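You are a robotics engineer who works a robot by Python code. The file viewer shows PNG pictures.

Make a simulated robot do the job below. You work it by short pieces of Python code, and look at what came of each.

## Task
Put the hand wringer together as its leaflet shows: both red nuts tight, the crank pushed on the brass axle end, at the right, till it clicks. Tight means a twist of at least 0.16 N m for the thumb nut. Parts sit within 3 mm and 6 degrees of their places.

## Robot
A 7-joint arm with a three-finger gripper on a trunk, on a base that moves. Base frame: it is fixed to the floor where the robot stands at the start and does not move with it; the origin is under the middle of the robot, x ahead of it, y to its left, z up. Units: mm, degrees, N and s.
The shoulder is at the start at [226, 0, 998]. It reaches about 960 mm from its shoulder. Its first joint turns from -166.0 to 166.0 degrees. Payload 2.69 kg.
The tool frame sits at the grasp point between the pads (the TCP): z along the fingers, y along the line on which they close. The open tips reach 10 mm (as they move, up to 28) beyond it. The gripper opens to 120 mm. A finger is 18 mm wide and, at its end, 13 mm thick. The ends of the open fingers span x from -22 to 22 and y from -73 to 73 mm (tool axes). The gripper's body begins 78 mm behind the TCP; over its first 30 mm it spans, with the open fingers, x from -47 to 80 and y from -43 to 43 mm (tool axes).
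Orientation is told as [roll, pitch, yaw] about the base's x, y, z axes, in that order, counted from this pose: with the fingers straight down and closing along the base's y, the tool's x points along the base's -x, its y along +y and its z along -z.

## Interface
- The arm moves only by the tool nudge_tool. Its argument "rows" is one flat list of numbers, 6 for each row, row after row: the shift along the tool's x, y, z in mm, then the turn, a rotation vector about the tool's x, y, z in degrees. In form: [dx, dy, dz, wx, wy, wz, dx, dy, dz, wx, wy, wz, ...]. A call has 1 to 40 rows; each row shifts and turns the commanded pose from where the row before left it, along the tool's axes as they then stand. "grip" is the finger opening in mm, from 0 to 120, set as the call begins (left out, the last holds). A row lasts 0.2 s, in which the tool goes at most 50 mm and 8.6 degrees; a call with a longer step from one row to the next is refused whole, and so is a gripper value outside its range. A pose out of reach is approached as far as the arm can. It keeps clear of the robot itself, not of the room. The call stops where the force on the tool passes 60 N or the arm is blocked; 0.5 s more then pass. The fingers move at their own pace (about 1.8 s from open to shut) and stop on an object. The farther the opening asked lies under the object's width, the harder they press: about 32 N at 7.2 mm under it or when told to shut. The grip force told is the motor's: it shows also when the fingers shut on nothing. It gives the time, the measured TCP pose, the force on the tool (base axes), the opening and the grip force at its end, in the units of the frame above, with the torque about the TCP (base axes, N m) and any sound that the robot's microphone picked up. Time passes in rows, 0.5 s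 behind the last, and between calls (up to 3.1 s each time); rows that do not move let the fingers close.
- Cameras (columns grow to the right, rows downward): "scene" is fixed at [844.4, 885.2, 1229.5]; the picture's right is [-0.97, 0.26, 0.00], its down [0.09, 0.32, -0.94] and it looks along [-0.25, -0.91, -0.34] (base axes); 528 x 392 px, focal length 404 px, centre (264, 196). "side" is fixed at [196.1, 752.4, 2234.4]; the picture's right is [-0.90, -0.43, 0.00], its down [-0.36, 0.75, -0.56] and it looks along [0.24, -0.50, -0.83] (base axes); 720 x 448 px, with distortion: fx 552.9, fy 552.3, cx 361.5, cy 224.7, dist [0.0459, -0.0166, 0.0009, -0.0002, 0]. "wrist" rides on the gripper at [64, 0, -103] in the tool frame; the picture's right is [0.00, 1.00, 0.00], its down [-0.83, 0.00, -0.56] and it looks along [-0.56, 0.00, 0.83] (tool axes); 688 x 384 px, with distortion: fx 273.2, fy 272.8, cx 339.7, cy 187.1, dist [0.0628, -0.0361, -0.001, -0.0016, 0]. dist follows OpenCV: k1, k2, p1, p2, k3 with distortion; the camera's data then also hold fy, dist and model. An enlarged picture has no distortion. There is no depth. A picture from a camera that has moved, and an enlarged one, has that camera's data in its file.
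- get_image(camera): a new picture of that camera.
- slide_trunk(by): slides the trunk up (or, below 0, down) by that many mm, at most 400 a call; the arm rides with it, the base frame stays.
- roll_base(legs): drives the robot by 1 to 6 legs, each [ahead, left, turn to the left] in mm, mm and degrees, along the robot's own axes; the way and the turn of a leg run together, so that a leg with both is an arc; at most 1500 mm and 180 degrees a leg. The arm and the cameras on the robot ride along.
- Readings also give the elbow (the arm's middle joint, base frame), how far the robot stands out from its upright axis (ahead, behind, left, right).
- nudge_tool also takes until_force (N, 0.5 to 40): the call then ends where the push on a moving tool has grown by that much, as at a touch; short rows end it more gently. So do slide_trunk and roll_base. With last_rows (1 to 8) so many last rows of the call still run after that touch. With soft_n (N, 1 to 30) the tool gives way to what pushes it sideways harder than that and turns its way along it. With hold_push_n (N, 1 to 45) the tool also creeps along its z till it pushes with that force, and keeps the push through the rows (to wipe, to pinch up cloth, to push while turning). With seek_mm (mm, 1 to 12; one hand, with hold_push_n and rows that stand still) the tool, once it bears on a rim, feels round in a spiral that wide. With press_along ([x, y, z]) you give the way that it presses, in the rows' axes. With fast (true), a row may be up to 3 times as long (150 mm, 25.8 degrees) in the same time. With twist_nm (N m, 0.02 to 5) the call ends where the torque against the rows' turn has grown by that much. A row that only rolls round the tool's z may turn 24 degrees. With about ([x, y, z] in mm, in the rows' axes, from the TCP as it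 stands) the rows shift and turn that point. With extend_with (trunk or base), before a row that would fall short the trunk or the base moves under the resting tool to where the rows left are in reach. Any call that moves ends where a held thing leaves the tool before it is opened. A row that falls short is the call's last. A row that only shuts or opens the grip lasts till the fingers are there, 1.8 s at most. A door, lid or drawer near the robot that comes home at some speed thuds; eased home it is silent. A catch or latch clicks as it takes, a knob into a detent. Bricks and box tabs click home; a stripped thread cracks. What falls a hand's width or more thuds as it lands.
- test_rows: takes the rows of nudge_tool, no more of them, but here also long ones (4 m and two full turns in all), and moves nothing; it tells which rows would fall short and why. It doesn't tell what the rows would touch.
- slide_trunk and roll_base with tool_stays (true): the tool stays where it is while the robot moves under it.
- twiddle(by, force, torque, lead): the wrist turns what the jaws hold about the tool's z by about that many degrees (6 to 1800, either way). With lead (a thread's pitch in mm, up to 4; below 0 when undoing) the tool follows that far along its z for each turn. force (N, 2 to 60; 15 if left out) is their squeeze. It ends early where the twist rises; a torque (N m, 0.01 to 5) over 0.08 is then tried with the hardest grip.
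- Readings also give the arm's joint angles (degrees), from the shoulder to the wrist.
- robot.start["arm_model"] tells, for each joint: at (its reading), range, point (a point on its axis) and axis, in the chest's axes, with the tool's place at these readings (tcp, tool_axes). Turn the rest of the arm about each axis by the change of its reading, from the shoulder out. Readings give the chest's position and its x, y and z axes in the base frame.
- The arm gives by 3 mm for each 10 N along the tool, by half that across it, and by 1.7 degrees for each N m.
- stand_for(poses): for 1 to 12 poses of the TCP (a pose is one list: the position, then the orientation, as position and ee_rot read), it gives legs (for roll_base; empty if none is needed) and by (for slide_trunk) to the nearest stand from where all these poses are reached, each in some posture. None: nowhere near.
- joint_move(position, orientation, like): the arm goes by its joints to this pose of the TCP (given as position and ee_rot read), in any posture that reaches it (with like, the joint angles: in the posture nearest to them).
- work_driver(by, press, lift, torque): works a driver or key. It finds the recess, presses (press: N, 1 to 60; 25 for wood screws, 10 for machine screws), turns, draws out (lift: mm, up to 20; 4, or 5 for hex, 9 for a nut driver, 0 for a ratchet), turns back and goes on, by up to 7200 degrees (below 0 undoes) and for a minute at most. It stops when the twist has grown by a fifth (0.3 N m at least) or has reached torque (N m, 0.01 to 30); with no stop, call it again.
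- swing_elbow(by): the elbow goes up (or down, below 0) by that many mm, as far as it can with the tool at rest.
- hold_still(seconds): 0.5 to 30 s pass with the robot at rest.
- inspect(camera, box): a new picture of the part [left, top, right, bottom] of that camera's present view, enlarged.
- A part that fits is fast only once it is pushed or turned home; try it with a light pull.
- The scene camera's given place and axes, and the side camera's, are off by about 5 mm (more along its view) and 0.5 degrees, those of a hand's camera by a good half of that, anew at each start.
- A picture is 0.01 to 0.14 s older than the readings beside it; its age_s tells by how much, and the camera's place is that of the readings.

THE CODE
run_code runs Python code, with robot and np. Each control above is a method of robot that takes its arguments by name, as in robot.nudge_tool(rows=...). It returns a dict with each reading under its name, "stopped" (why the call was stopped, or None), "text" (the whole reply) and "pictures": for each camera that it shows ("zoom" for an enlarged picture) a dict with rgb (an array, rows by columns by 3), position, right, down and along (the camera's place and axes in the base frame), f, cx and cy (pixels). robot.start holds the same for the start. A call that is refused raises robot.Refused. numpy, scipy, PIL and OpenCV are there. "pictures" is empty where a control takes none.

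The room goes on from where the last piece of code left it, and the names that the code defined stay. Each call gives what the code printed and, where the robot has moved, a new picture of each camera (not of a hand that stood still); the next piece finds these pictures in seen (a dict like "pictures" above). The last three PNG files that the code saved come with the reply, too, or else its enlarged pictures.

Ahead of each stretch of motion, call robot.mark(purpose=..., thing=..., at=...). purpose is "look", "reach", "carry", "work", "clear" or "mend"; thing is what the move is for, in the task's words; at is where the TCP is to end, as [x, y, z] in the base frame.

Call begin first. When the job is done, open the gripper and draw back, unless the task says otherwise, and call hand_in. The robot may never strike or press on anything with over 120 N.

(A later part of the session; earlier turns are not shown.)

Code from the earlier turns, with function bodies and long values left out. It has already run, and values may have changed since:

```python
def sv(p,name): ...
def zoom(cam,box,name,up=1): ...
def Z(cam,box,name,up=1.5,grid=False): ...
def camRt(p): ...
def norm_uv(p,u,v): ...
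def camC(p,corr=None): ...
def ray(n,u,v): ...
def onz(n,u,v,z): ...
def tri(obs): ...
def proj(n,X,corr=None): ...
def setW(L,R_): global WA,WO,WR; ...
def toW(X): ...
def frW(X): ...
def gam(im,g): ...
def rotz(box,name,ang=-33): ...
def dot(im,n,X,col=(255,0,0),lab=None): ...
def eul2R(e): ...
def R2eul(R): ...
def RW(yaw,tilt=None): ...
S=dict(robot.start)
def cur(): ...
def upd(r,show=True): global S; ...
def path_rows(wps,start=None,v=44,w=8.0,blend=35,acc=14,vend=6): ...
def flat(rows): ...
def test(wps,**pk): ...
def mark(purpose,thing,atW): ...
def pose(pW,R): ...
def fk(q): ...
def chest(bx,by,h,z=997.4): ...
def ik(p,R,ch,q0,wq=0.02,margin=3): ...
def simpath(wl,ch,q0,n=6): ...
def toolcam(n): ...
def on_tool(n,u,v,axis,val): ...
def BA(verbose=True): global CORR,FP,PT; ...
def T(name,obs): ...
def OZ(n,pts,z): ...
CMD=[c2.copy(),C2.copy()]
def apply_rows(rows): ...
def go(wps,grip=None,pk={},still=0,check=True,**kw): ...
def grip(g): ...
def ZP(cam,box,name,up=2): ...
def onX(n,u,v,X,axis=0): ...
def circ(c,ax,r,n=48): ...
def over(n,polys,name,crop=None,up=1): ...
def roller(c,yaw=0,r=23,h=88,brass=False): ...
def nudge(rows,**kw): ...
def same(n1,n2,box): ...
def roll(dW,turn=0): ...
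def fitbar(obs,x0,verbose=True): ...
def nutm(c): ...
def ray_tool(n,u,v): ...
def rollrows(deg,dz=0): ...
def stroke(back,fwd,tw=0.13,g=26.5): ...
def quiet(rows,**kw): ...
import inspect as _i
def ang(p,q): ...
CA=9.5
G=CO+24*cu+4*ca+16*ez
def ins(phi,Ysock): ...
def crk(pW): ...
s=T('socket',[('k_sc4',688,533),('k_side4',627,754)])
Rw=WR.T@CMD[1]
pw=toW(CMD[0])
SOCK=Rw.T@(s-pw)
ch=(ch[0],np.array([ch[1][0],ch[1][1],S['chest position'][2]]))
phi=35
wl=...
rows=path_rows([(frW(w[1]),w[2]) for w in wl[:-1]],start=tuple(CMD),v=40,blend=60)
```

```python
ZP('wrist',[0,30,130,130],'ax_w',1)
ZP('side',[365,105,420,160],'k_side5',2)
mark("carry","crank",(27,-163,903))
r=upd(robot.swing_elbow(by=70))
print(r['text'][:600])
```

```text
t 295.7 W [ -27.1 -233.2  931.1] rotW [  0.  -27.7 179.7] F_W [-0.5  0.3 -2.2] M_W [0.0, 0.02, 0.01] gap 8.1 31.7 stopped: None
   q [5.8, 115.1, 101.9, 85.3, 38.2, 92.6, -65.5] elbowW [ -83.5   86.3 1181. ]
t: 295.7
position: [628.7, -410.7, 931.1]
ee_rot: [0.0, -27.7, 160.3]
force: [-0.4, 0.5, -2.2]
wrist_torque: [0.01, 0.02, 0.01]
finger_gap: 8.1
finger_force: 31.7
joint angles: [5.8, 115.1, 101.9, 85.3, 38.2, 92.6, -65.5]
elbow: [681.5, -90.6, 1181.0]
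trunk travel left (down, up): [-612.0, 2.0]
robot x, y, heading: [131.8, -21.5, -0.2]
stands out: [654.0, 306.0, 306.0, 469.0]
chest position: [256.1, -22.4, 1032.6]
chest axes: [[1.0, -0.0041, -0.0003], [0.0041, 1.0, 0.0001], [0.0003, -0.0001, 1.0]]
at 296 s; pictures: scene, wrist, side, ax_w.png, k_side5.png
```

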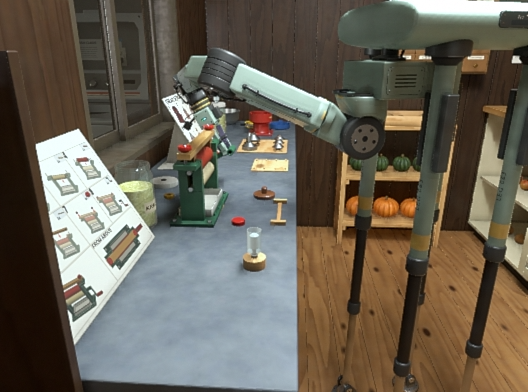

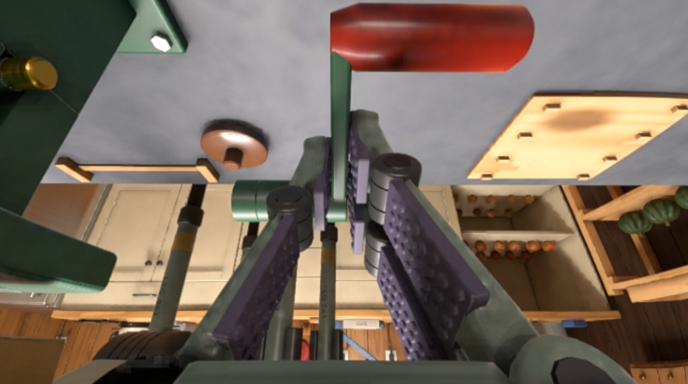

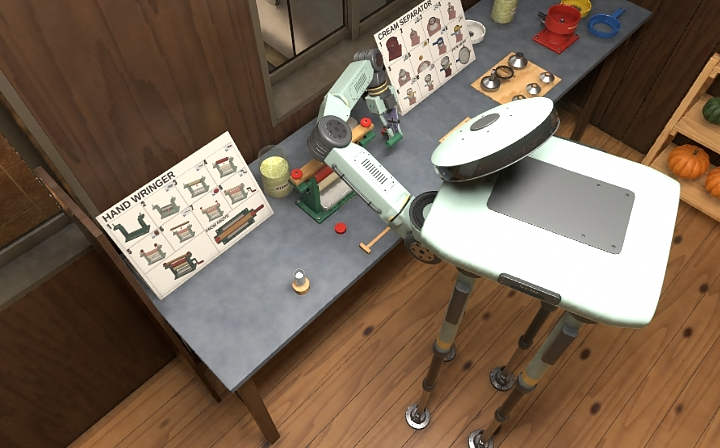

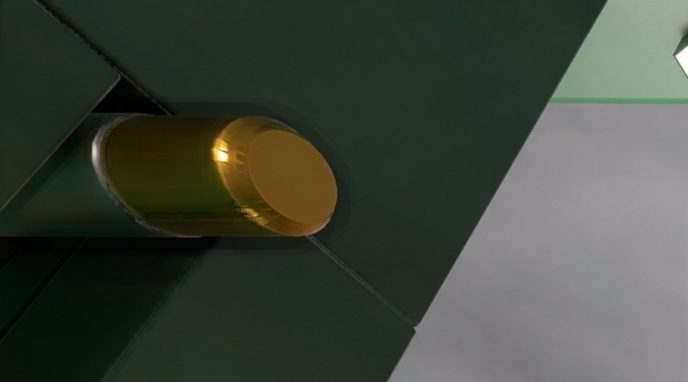

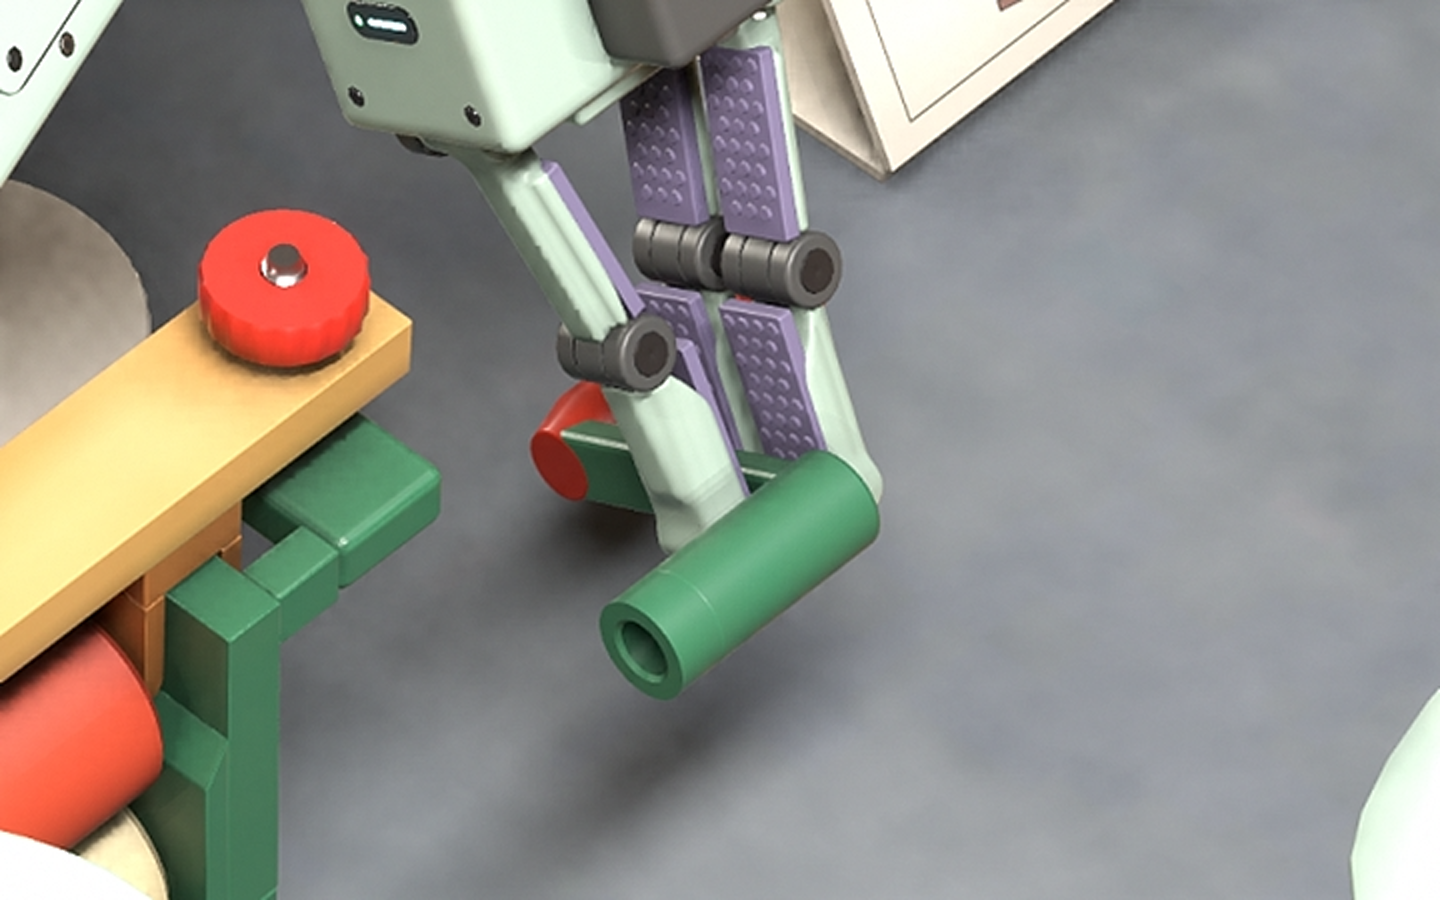

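```python
print('axle tip',onX('ax_w',293,175,-122.5,1))
def ins2(phi,Ys,ax=(-0.4,902.7)):
    R=RW(180,[0,phi,0]); return np.array([ax[0],Ys,ax[1]])-(WR.T@R)@SOCK, R
PHI=40
pp,RI=ins2(PHI,-133)
print(pp)
r=go([(pp+[0,-22,2],RI),(pp,RI)],pk=dict(v=20,w=4,blend=15),still=2)
ZP('wrist',[140,140,300,260],'i_w',2)
ZP('side',[345,105,400,165],'i_side',2)
ZP('scene',[185,130,245,200],'i_sc',2)
```

```text
axle tip [  -0.6 -122.5  901.7]
[  27.9 -185.5  899. ]
t 297.4 W [  27.2 -185.9  899.6] rotW [ -0.1 -39.9 180. ] F_W [-0.1 -0.8 -1.6] M_W [0.0, -0.01, 0.01] gap 8.1 31.5 stopped: None
   q [7.8, 105.7, 106.0, 68.0, 37.3, 105.8, -54.9] elbowW [ -62.7   78.8 1121.3]
   > mean force: [0.33, 0.38, -1.47]
   > joints allow a turn about the tool's z of: [230.0, -130.0]
   aimW [  27.9 -185.5  899. ] err(meas-aim) W [-0.7 -0.4  0.6] [ 0.1 -0.1 -0.1]
at 297 s; pictures: scene, wrist, side, i_w.png, i_side.png, i_sc.png
```

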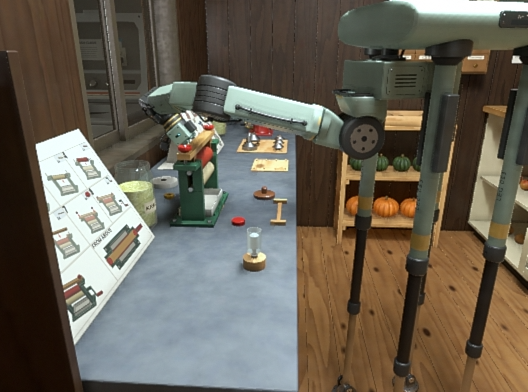

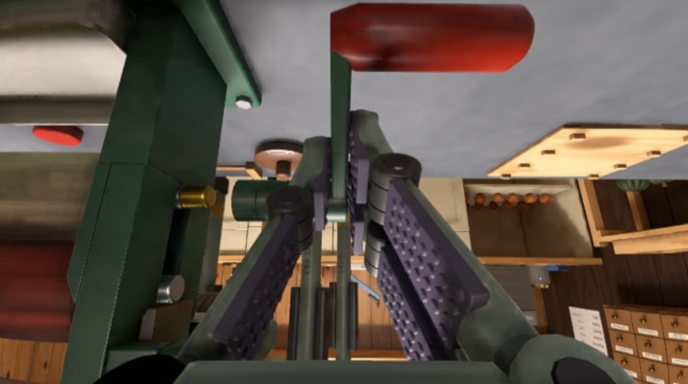

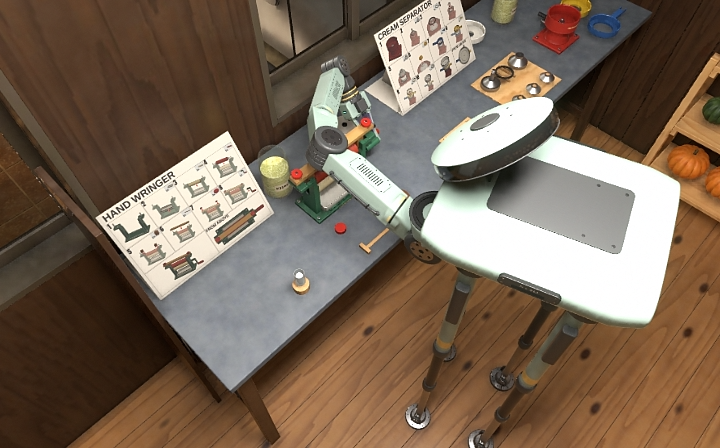

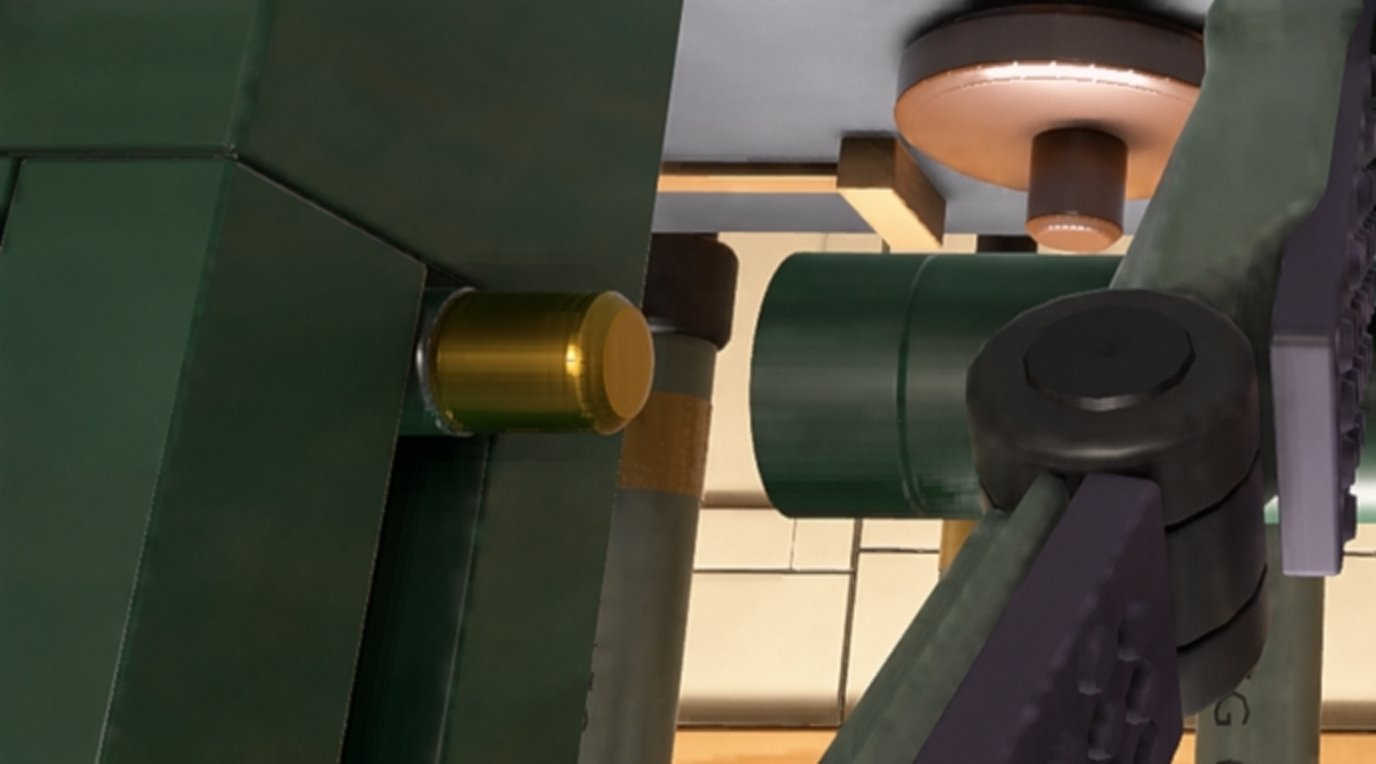

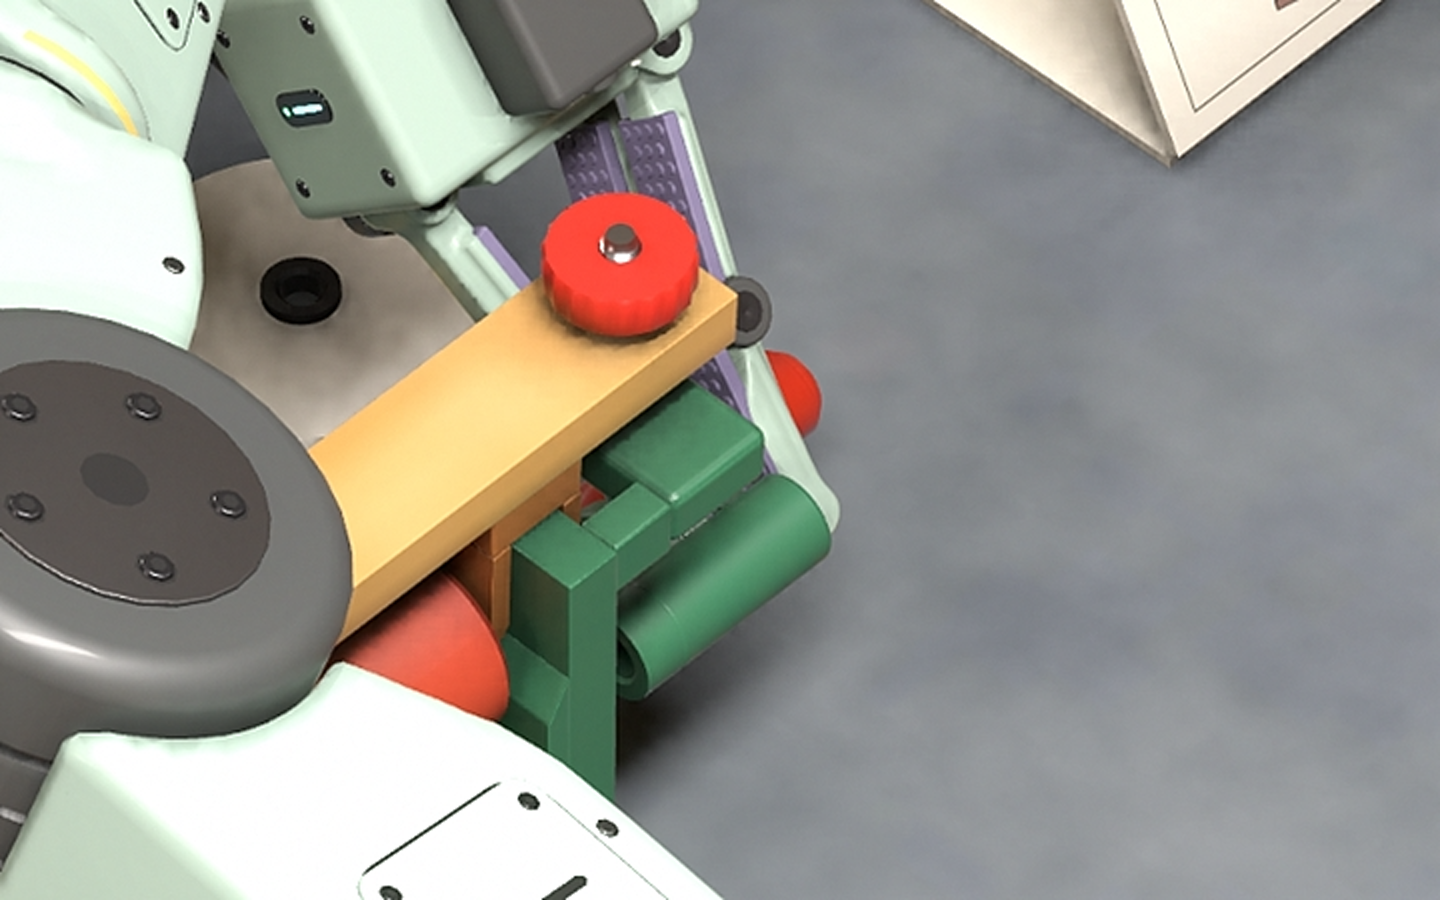

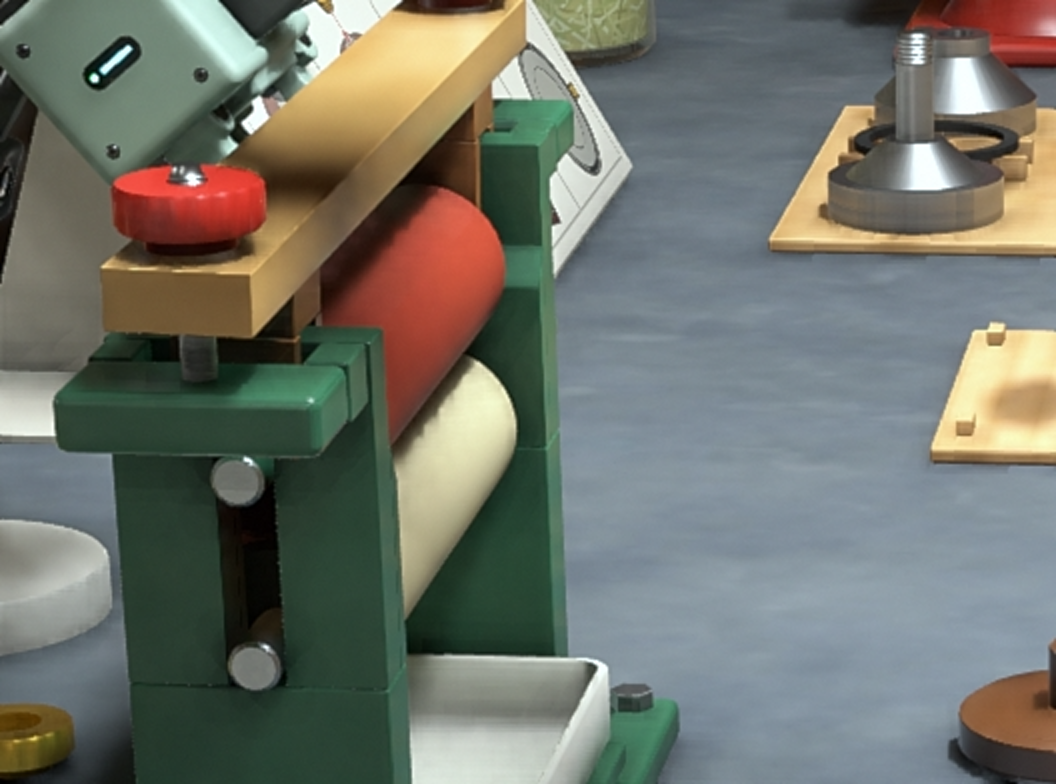

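```python
ZP('side',[366,134,382,156],'i_side2',2)
def nrm(pic,uv):  # normal (in XZ) of the plane through the camera, along Y, holding this ray
    t,d=ray(pic,*uv); t=toW(t); d=d@WR; d2=np.array([d[0],d[2]]); d2/=np.linalg.norm(d2); return np.array([t[0],t[2]]),d2
def mid(pic,e1,e2):
    t,d1=nrm(pic,e1); _,d2=nrm(pic,e2); d=(d1+d2)/np.linalg.norm(d1+d2); return t,d,np.arccos(d1@d2)
ta,da,wa=mid('i_w',(540,292),(540,433)); th,dh,wh=mid('i_w',(850,252),(850,517))
print('axle dir',da,'dist if d=12',6/np.sin(wa/2),' hub dir',dh,'dist if d=22',11/np.sin(wh/2))
D=np.linalg.norm(np.array([-0.4,902.7])-ta); print('D',D,'axle d',2*D*np.sin(wa/2),'hub d',2*D*np.sin(wh/2))
print('axle by wrist',ta+D*da,'hub by wrist',th+D*dh)
ts,ds,ws=mid('i_side',(700,533),(740,619)); 
for z in (903,904.5,906): print(z,ts+ds*(z-ts[1])/ds[1], 'hub d',ws*abs((z-ts[1])/ds[1]))
print('left axle end',[onX('i_sc',255,666,Y,1) for Y in (115,118,121)])
```

```text
axle dir [-1.  -0.2] dist if d=12 149.40650480463847  hub dir [-1.  -0.2] dist if d=22 146.03625351875834
D 142.90350768635275 axle d 11.47769365516269 hub d 21.52805959717345
axle by wrist [ -0.4 902.7] hub by wrist [ -0.8 904.2]
903 [ -3.1 903. ] hub d 19.727355036206646
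904.5 [ -4.  904.5] hub d 19.705209270524264
906 [ -4.9 906. ] hub d 19.683063504841886
left axle end [array([ -1.1, 115. , 903.7]), array([ -2. , 118. , 904.8]), array([ -2.8, 121. , 905.8])]
at 297 s; pictures: i_side2.png
```

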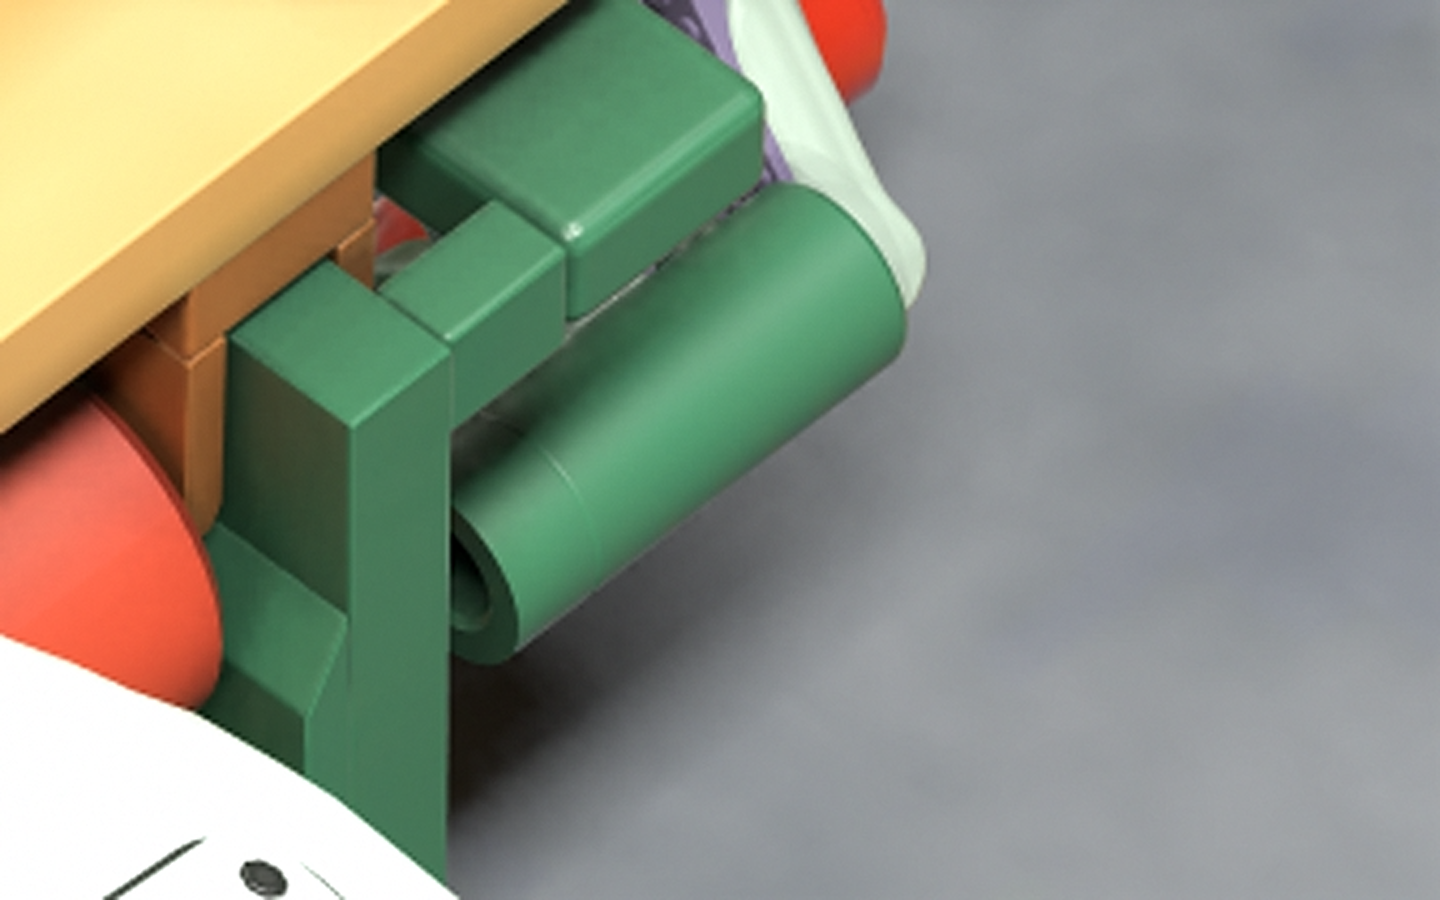

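```python
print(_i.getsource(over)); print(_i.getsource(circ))
for e1,e2 in [((740,205),(800,432)),((600,312),(600,590))]:
    ts,ds,ws=mid('i_side2',e1,e2)
    print(ts+ds*(904.3-ts[1])/ds[1], 'hub d',ws*abs((904.3-ts[1])/ds[1]))
# lower edge alone with radius 11
for e in [(530,642),(700,508),(890,362)]:
    t,d=nrm('i_side2',e); n=np.array([d[1],-d[0]]); n*=np.sign(n[0]); t2=t+11*n
    print(e,t2+d*(904.3-t2[1])/d[1])
print('post top corners',OZ('i_side2',[(352,428),(447,349),(232,333),(330,258)],977.5))
print('seam', onX('i_w',232,155,-108.6,1),onX('i_w',426,266,-108.6,1),onX('i_w',487,440,-108.6,1),onX('i_w',660,160,-108.6,1))
c=np.array([-2.5,-133,904.3])
over('i_side2',[circ(c,(0,1,0),11),circ(c+[0,-56,0],(0,1,0),11),circ(c,(0,1,0),6.2)],'ov')
```

```text
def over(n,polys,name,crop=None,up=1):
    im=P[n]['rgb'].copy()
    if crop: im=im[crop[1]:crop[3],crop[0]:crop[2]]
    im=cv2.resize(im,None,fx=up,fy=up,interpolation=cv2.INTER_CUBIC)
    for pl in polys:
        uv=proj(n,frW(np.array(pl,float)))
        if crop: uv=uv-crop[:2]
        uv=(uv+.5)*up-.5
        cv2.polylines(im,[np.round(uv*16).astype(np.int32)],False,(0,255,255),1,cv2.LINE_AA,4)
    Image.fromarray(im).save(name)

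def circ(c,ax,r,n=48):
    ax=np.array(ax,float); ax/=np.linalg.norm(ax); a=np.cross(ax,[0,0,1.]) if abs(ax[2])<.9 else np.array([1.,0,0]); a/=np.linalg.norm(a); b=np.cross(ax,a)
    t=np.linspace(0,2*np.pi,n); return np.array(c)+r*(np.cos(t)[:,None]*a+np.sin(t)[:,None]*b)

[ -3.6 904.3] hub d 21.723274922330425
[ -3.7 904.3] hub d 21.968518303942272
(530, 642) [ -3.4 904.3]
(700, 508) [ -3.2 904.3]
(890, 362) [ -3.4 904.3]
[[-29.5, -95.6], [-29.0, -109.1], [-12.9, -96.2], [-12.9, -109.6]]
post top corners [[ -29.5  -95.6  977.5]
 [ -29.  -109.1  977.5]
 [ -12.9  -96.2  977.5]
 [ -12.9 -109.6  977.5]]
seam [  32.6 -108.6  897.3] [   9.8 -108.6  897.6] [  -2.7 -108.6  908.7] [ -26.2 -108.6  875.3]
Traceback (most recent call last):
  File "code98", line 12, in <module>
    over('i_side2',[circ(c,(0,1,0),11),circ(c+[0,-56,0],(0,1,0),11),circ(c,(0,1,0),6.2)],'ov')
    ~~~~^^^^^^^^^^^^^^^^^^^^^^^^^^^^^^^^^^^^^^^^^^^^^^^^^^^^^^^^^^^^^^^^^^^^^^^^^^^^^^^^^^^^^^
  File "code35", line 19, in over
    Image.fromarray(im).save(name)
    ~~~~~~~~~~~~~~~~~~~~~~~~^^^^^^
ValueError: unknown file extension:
at 297 s; pictures: none, as the robot has not moved
```

```python
pp2=pp+[3.0,7,-1.0]
r=go([(pp2,RI)],pk=dict(v=5),still=2)
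ZP('wrist',[160,150,300,250],'i_w2',2)
ZP('side',[364,134,380,156],'i_side3',2)
```

```text
t 298.3 W [  29.3 -178.8  897.6] rotW [ -0.1 -39.9 180. ] F_W [-0.2  0.5 -1.6] M_W [0.01, -0.01, 0.0] gap 8.1 31.9 stopped: None
   q [6.9, 105.6, 106.1, 68.4, 37.6, 105.9, -54.4] elbowW [ -64.9   84.1 1121.7]
   > mean force: [0.2, 0.02, -1.85]
   > joints allow a turn about the tool's z of: [230.0, -140.0]
   aimW [  30.9 -178.5  898. ] err(meas-aim) W [-1.6 -0.3 -0.4] [ 0.1 -0.1 -0.1]
at 298 s; pictures: scene, wrist, side, i_w2.png, i_side3.png
```

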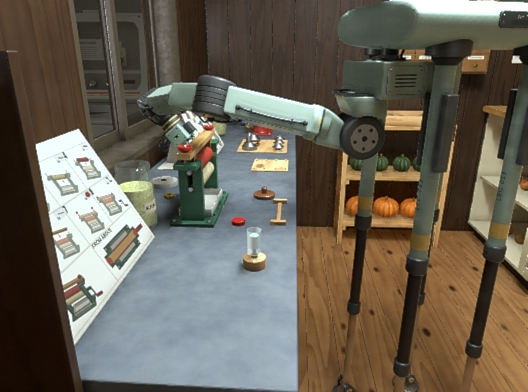

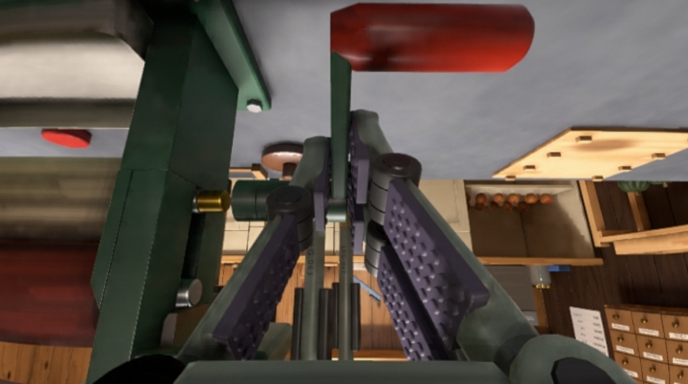

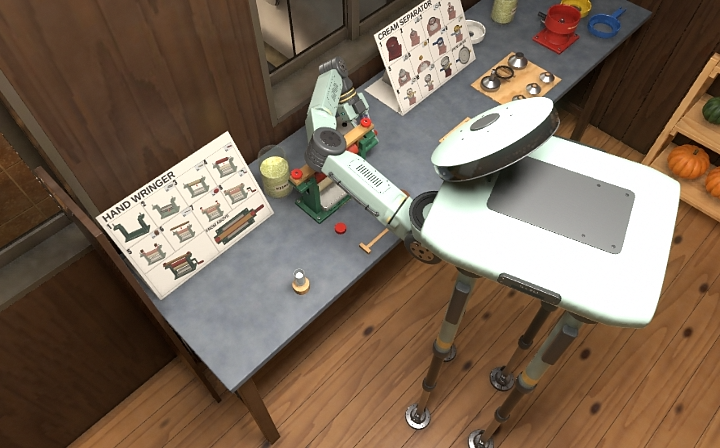

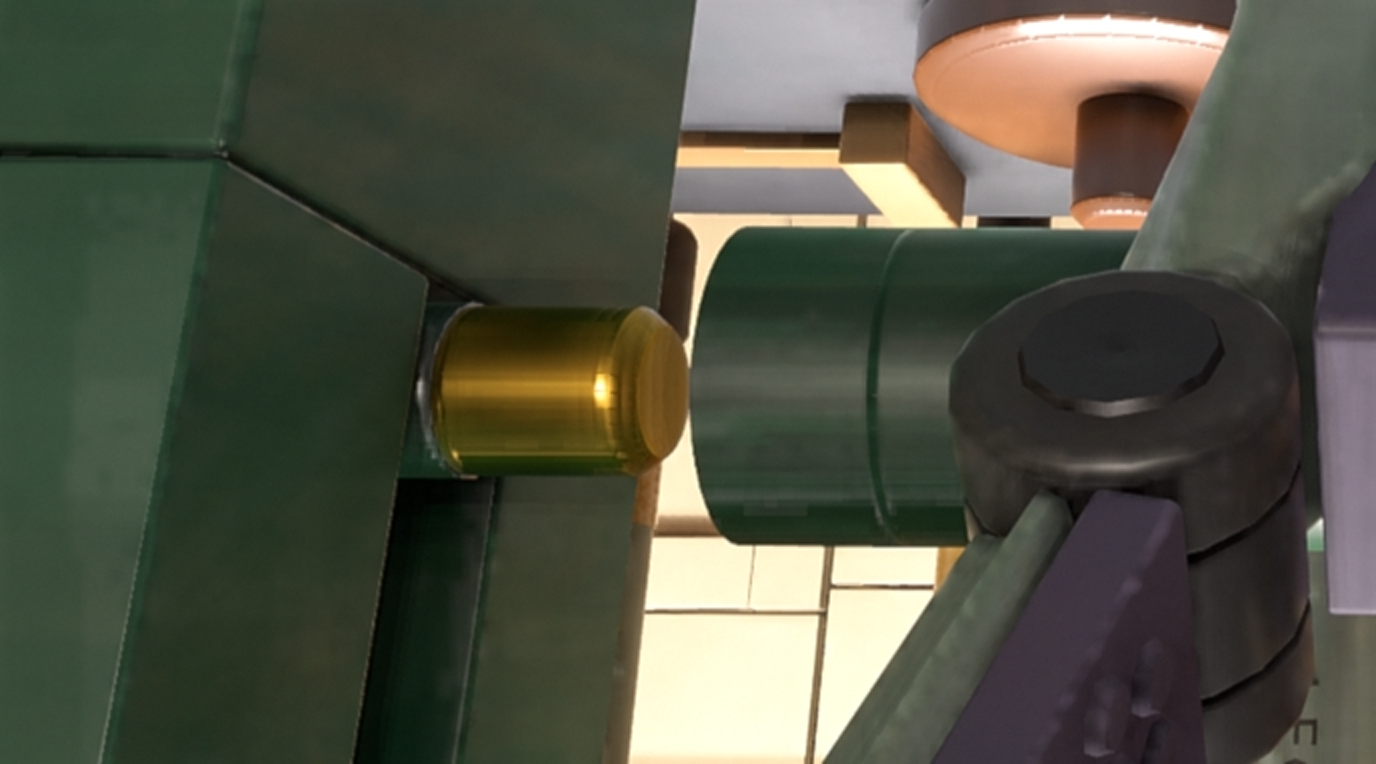

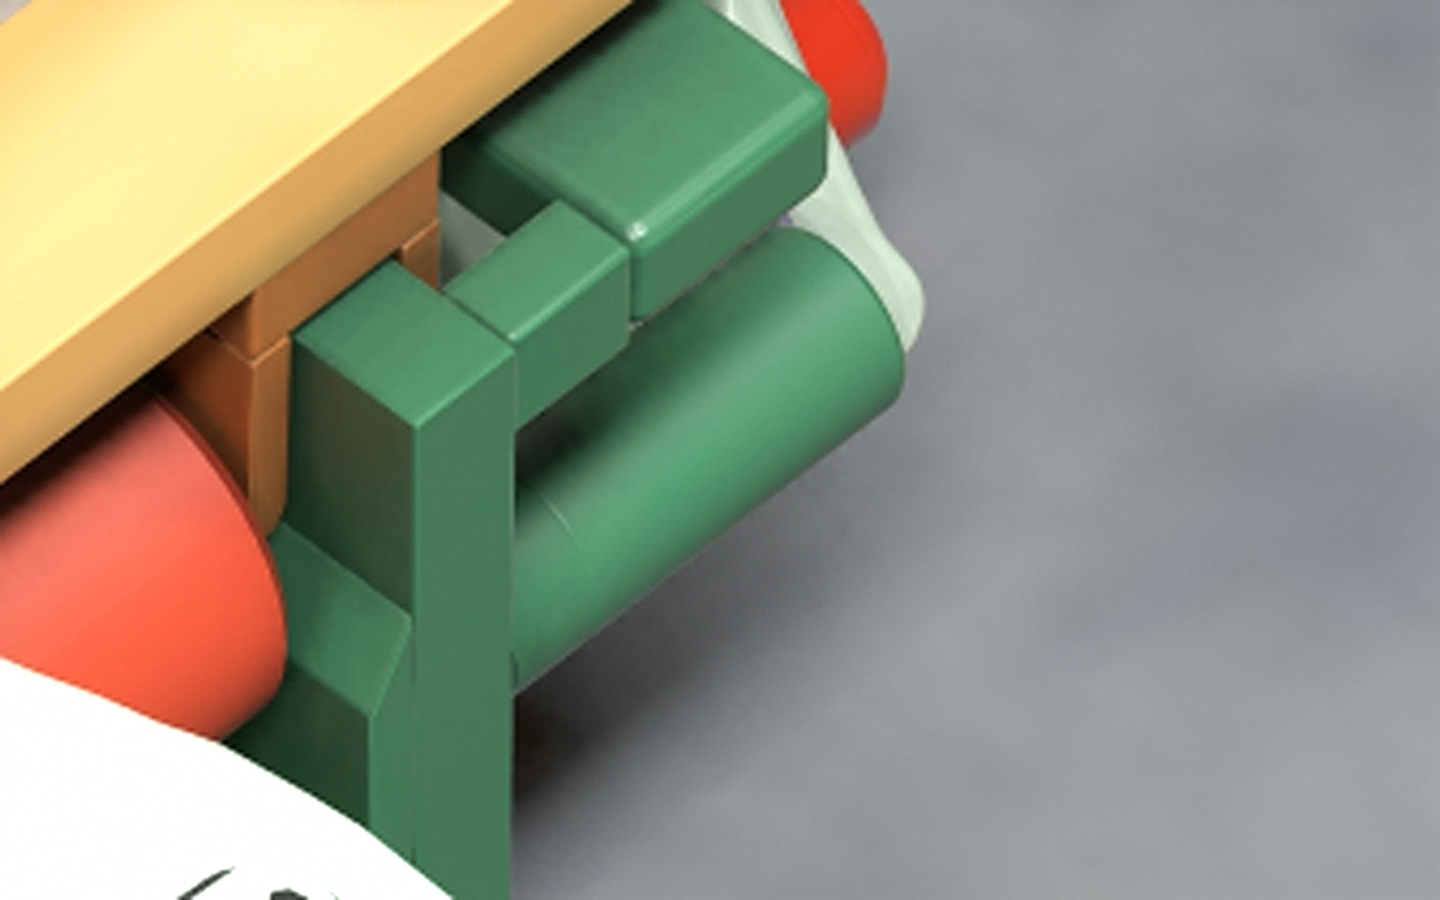

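```python
for e in [(530,683),(700,550),(890,405)]:
    t,d=nrm('i_side3',e); n=np.array([d[1],-d[0]]); n*=np.sign(n[0]); t2=t+11*n
    print(e,t2+d*(902.4-t2[1])/d[1])
print('tip',on_tool('i_w2',662,391,2,15.4),'socket',on_tool('i_w2',742,385,2,15.4))
mark("work","crank",(31,-162,898))
pp3=pp2+[0.2,0,0.3]
r=go([(pp3+[0,1.5,0],RI),(pp3+[0,18,0],RI)],pk=dict(v=2.0,blend=0.5),until_force=10)
print(r['text'][:420])
ZP('wrist',[180,150,320,250],'i_w3',2)
```

```text
(530, 683) [ -1.5 902.4]
(700, 550) [ -1.4 902.4]
(890, 405) [ -1.6 902.4]
tip [-24.  -58.1  15.4] socket [-23.5 -52.5  15.4]
t 300.8 W [  29.3 -163.7  898.5] rotW [   0.2  -39.7 -179.9] F_W [ 2.  -3.5 -1. ] M_W [-0.05, 0.05, 0.27] gap 8.1 32.1 stopped: None
   q [4.4, 106.0, 105.8, 70.2, 37.8, 105.7, -53.8] elbowW [ -65.5   99.5 1123.5]
   > joints allow a turn about the tool's z of: [230.0, -140.0]
   > heard: snap
   aimW [  31.1 -160.5  898.3] err(meas-aim) W [-1.8 -3.2  0.2] [-0.2 -0.3  0.2]
t: 300.8
position: [705.0, -363.9, 898.5]
ee_rot: [0.2, -39.7, 160.7]
force: [0.7, -4.0, -1.0]
wrist_torque: [-0.03, 0.06, 0.27]
finger_gap: 8.1
finger_force: 32.1
joint angles: [4.4, 106.0, 105.8, 70.2, 37.8, 105.7, -53.8]
elbow: [702.8, -84.1, 1123.5]
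joints allow a turn about the tool's z of: [230.0, -140.0]
trunk travel left (down, up): [-612.0, 2.0]
robot x, y, heading: [131.8, -21.6, -0.2]
stands out: [777.0, 3
at 301 s; pictures: scene, wrist, side, i_w3.png
```

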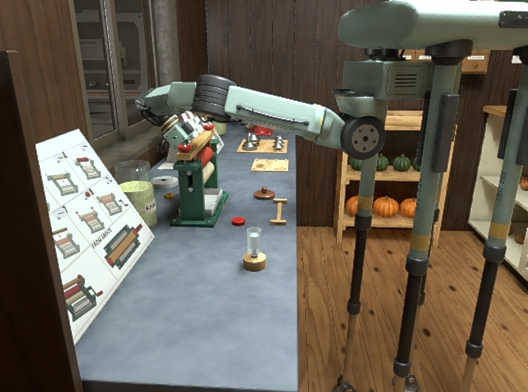

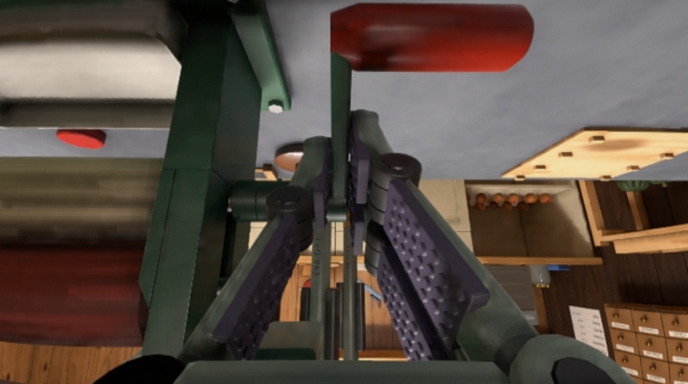

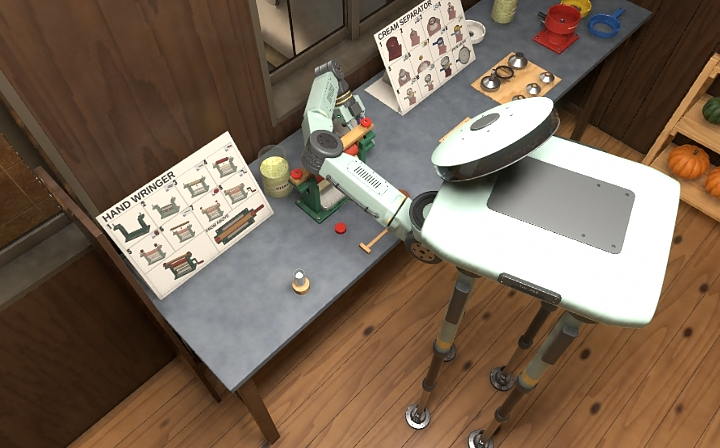

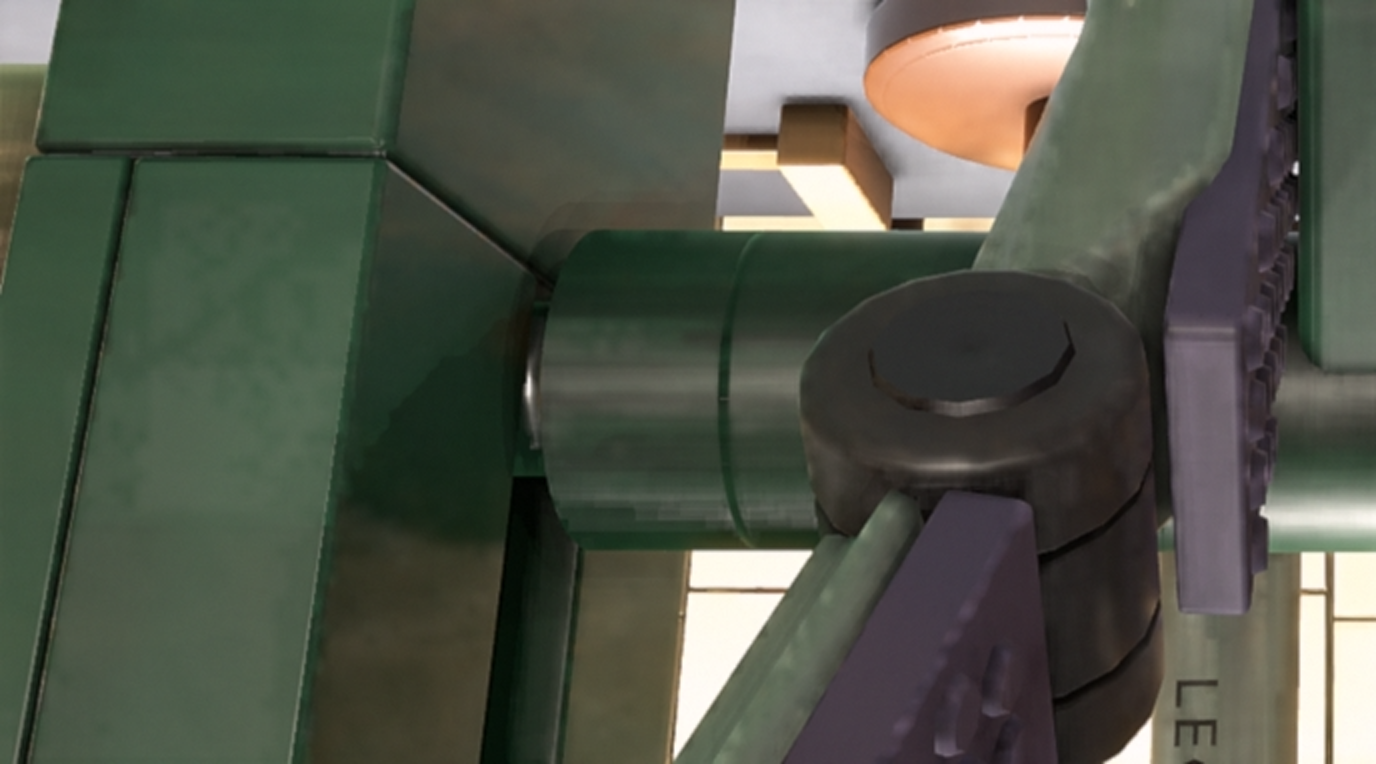

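```python
pc=toW(CMD[0])
r=go([(pc+[0,-6.5,0],RI)],pk=dict(v=1.5),until_force=7,still=0)
print(r['text'][:300])
ZP('wrist',[180,150,320,250],'i_w4',2)
```

```text
t 302.4 W [  29.4 -164.   898.4] rotW [  -0.4  -40.1 -179.8] F_W [ 1.1  1.3 -0.5] M_W [0.03, 0.03, 0.02] gap 8.1 32.2 stopped: stopped in row 5: the force on the tool changed by as much as was asked; the commanded pose now lies on the row's line, as far along as the tool got
   q [4.9, 105.8, 106.0, 69.6, 37.9, 106.4, -53.7] elbowW [ -66.    93.5 1121.3]
   > joints allow a turn about the tool's z of: [230.0, -130.0]
   > stopped in row 5: the force on the tool changed by as much as was asked; the commanded pose now lies on the row's line, as far along as the tool got
   aimW [  31.1 -164.   898.3] err(meas-aim) W [-1.7 -0.   0.1] [ 0.3  0.1 -0.1]
t: 302.4
position: [705.0, -364.2, 898.4]
ee_rot: [-0.4, -40.1, 160.8]
force: [1.5, 0.9, -0.5]
wrist_torque: [0.04, 0.02, 0.02]
finger_gap: 8.1
finger_force: 32.2
joint angles: [4.9, 105.8, 106.0, 69.6, 37.9, 106.4, -53.7]
elbow: [700.4, -89.6, 1121.3]
joints allow a turn about the tool's z of: [230
at 302 s; pictures: scene, wrist, side, i_w4.png
```

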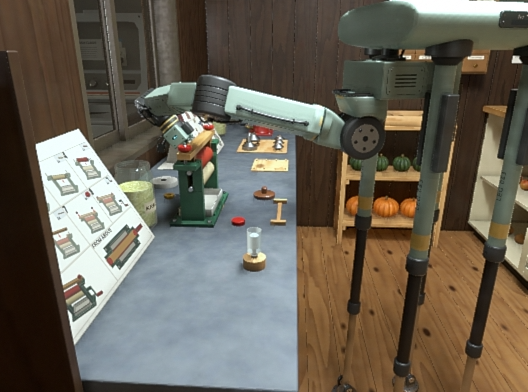

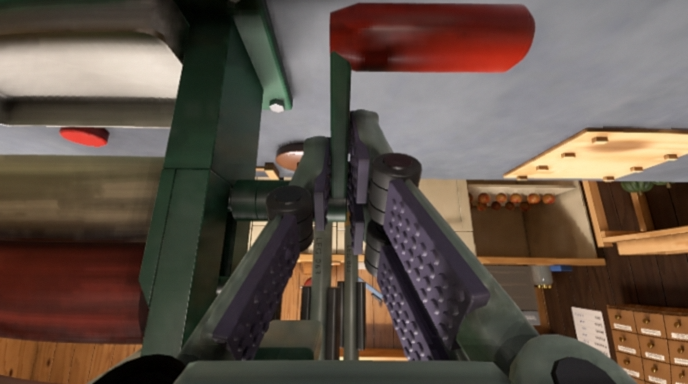

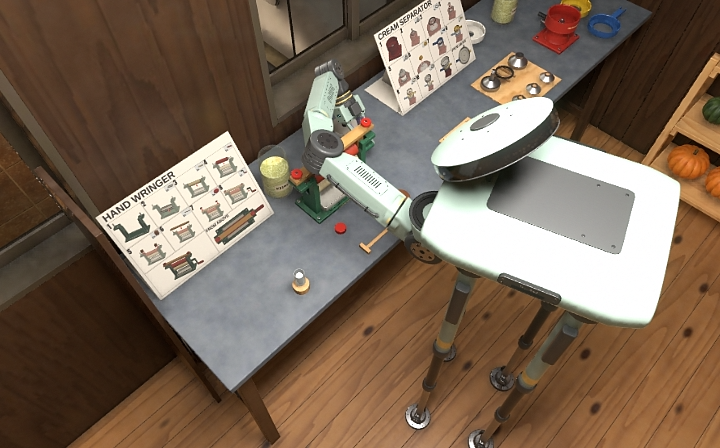

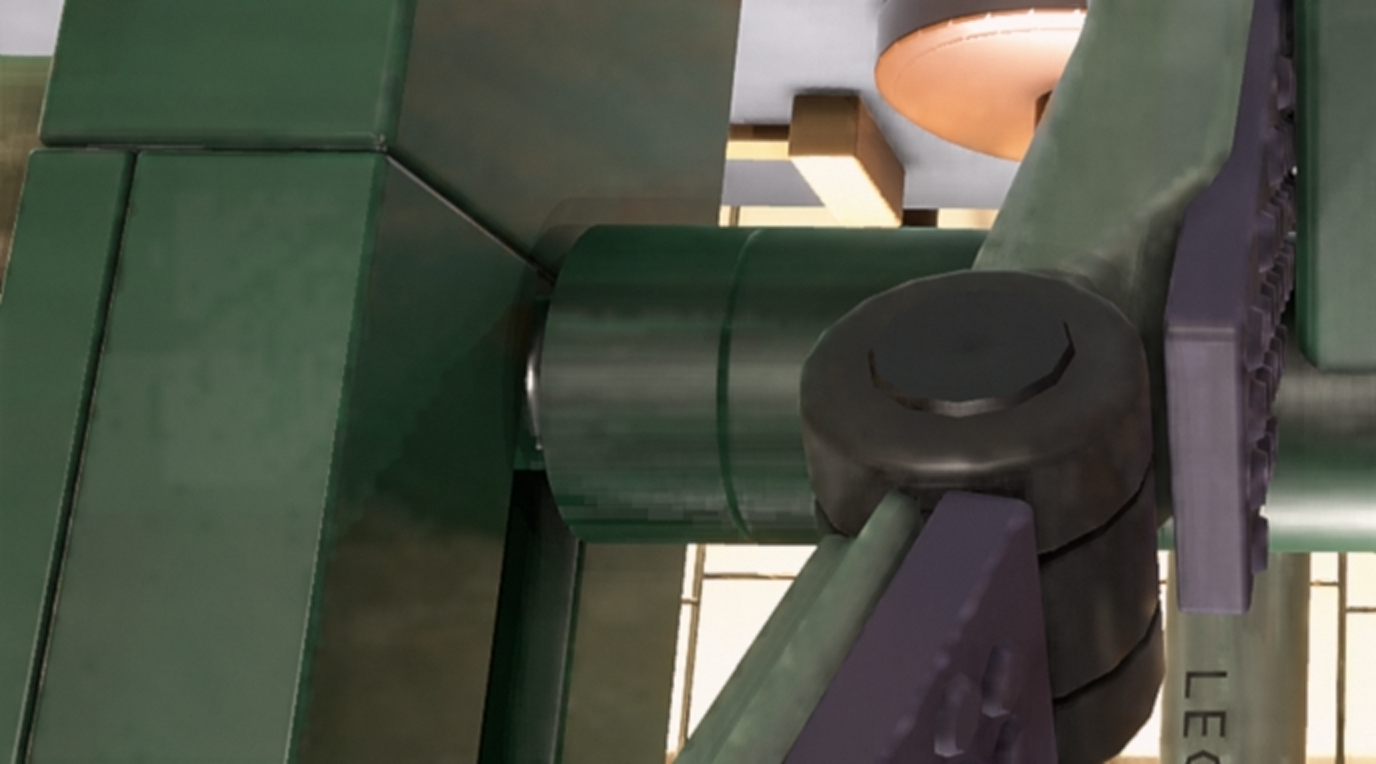

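```python
pc=toW(CMD[0]); zt=(WR.T@RI)[:,2]
mark("clear","crank",tuple(pc-45*zt))
r=grip(28)
r=go([(pc-45*zt,RI)],pk=dict(v=18),still=2)
ZP('wrist',[180,0,520,230],'o_w',2)
ZP('side',[350,115,400,175],'o_side',2)
```

```text
t 303.1 W [  29.8 -164.6  897.2] rotW [  0.2 -40.  179.7] F_W [ 0.1  0.1 -0.4] M_W [0.02, 0.02, 0.03] gap 27.6 0.0 stopped: None
   q [4.7, 105.7, 105.8, 70.0, 37.9, 105.9, -53.6] elbowW [ -67.9   97.3 1119.4]
   > mean force: [0.27, 0.05, -0.25]
   > joints allow a turn about the tool's z of: [230.0, -130.0]
   aimW [  31.1 -164.   898.3] err(meas-aim) W [-1.3 -0.6 -1.1] [-0.2  0.  -0.2]
t 304.4 W [  57.2 -162.5  934.6] rotW [  0.2 -40.  179.7] F_W [ 0.4 -0.4 -0.3] M_W [-0.01, 0.04, -0.02] gap 27.6 0.1 stopped: None
   q [8.7, 106.6, 105.3, 59.3, 37.8, 113.0, -50.8] elbowW [ -65.2   73.2 1127.2]
   > mean force: [0.51, 0.48, 0.27]
   > joints allow a turn about the tool's z of: [220.0, -140.0]
   aimW [  60.  -164.   932.8] err(meas-aim) W [-2.8  1.5  1.8] [-0.2  0.  -0.2]
at 304 s; pictures: scene, wrist, side, o_w.png, o_side.png
```

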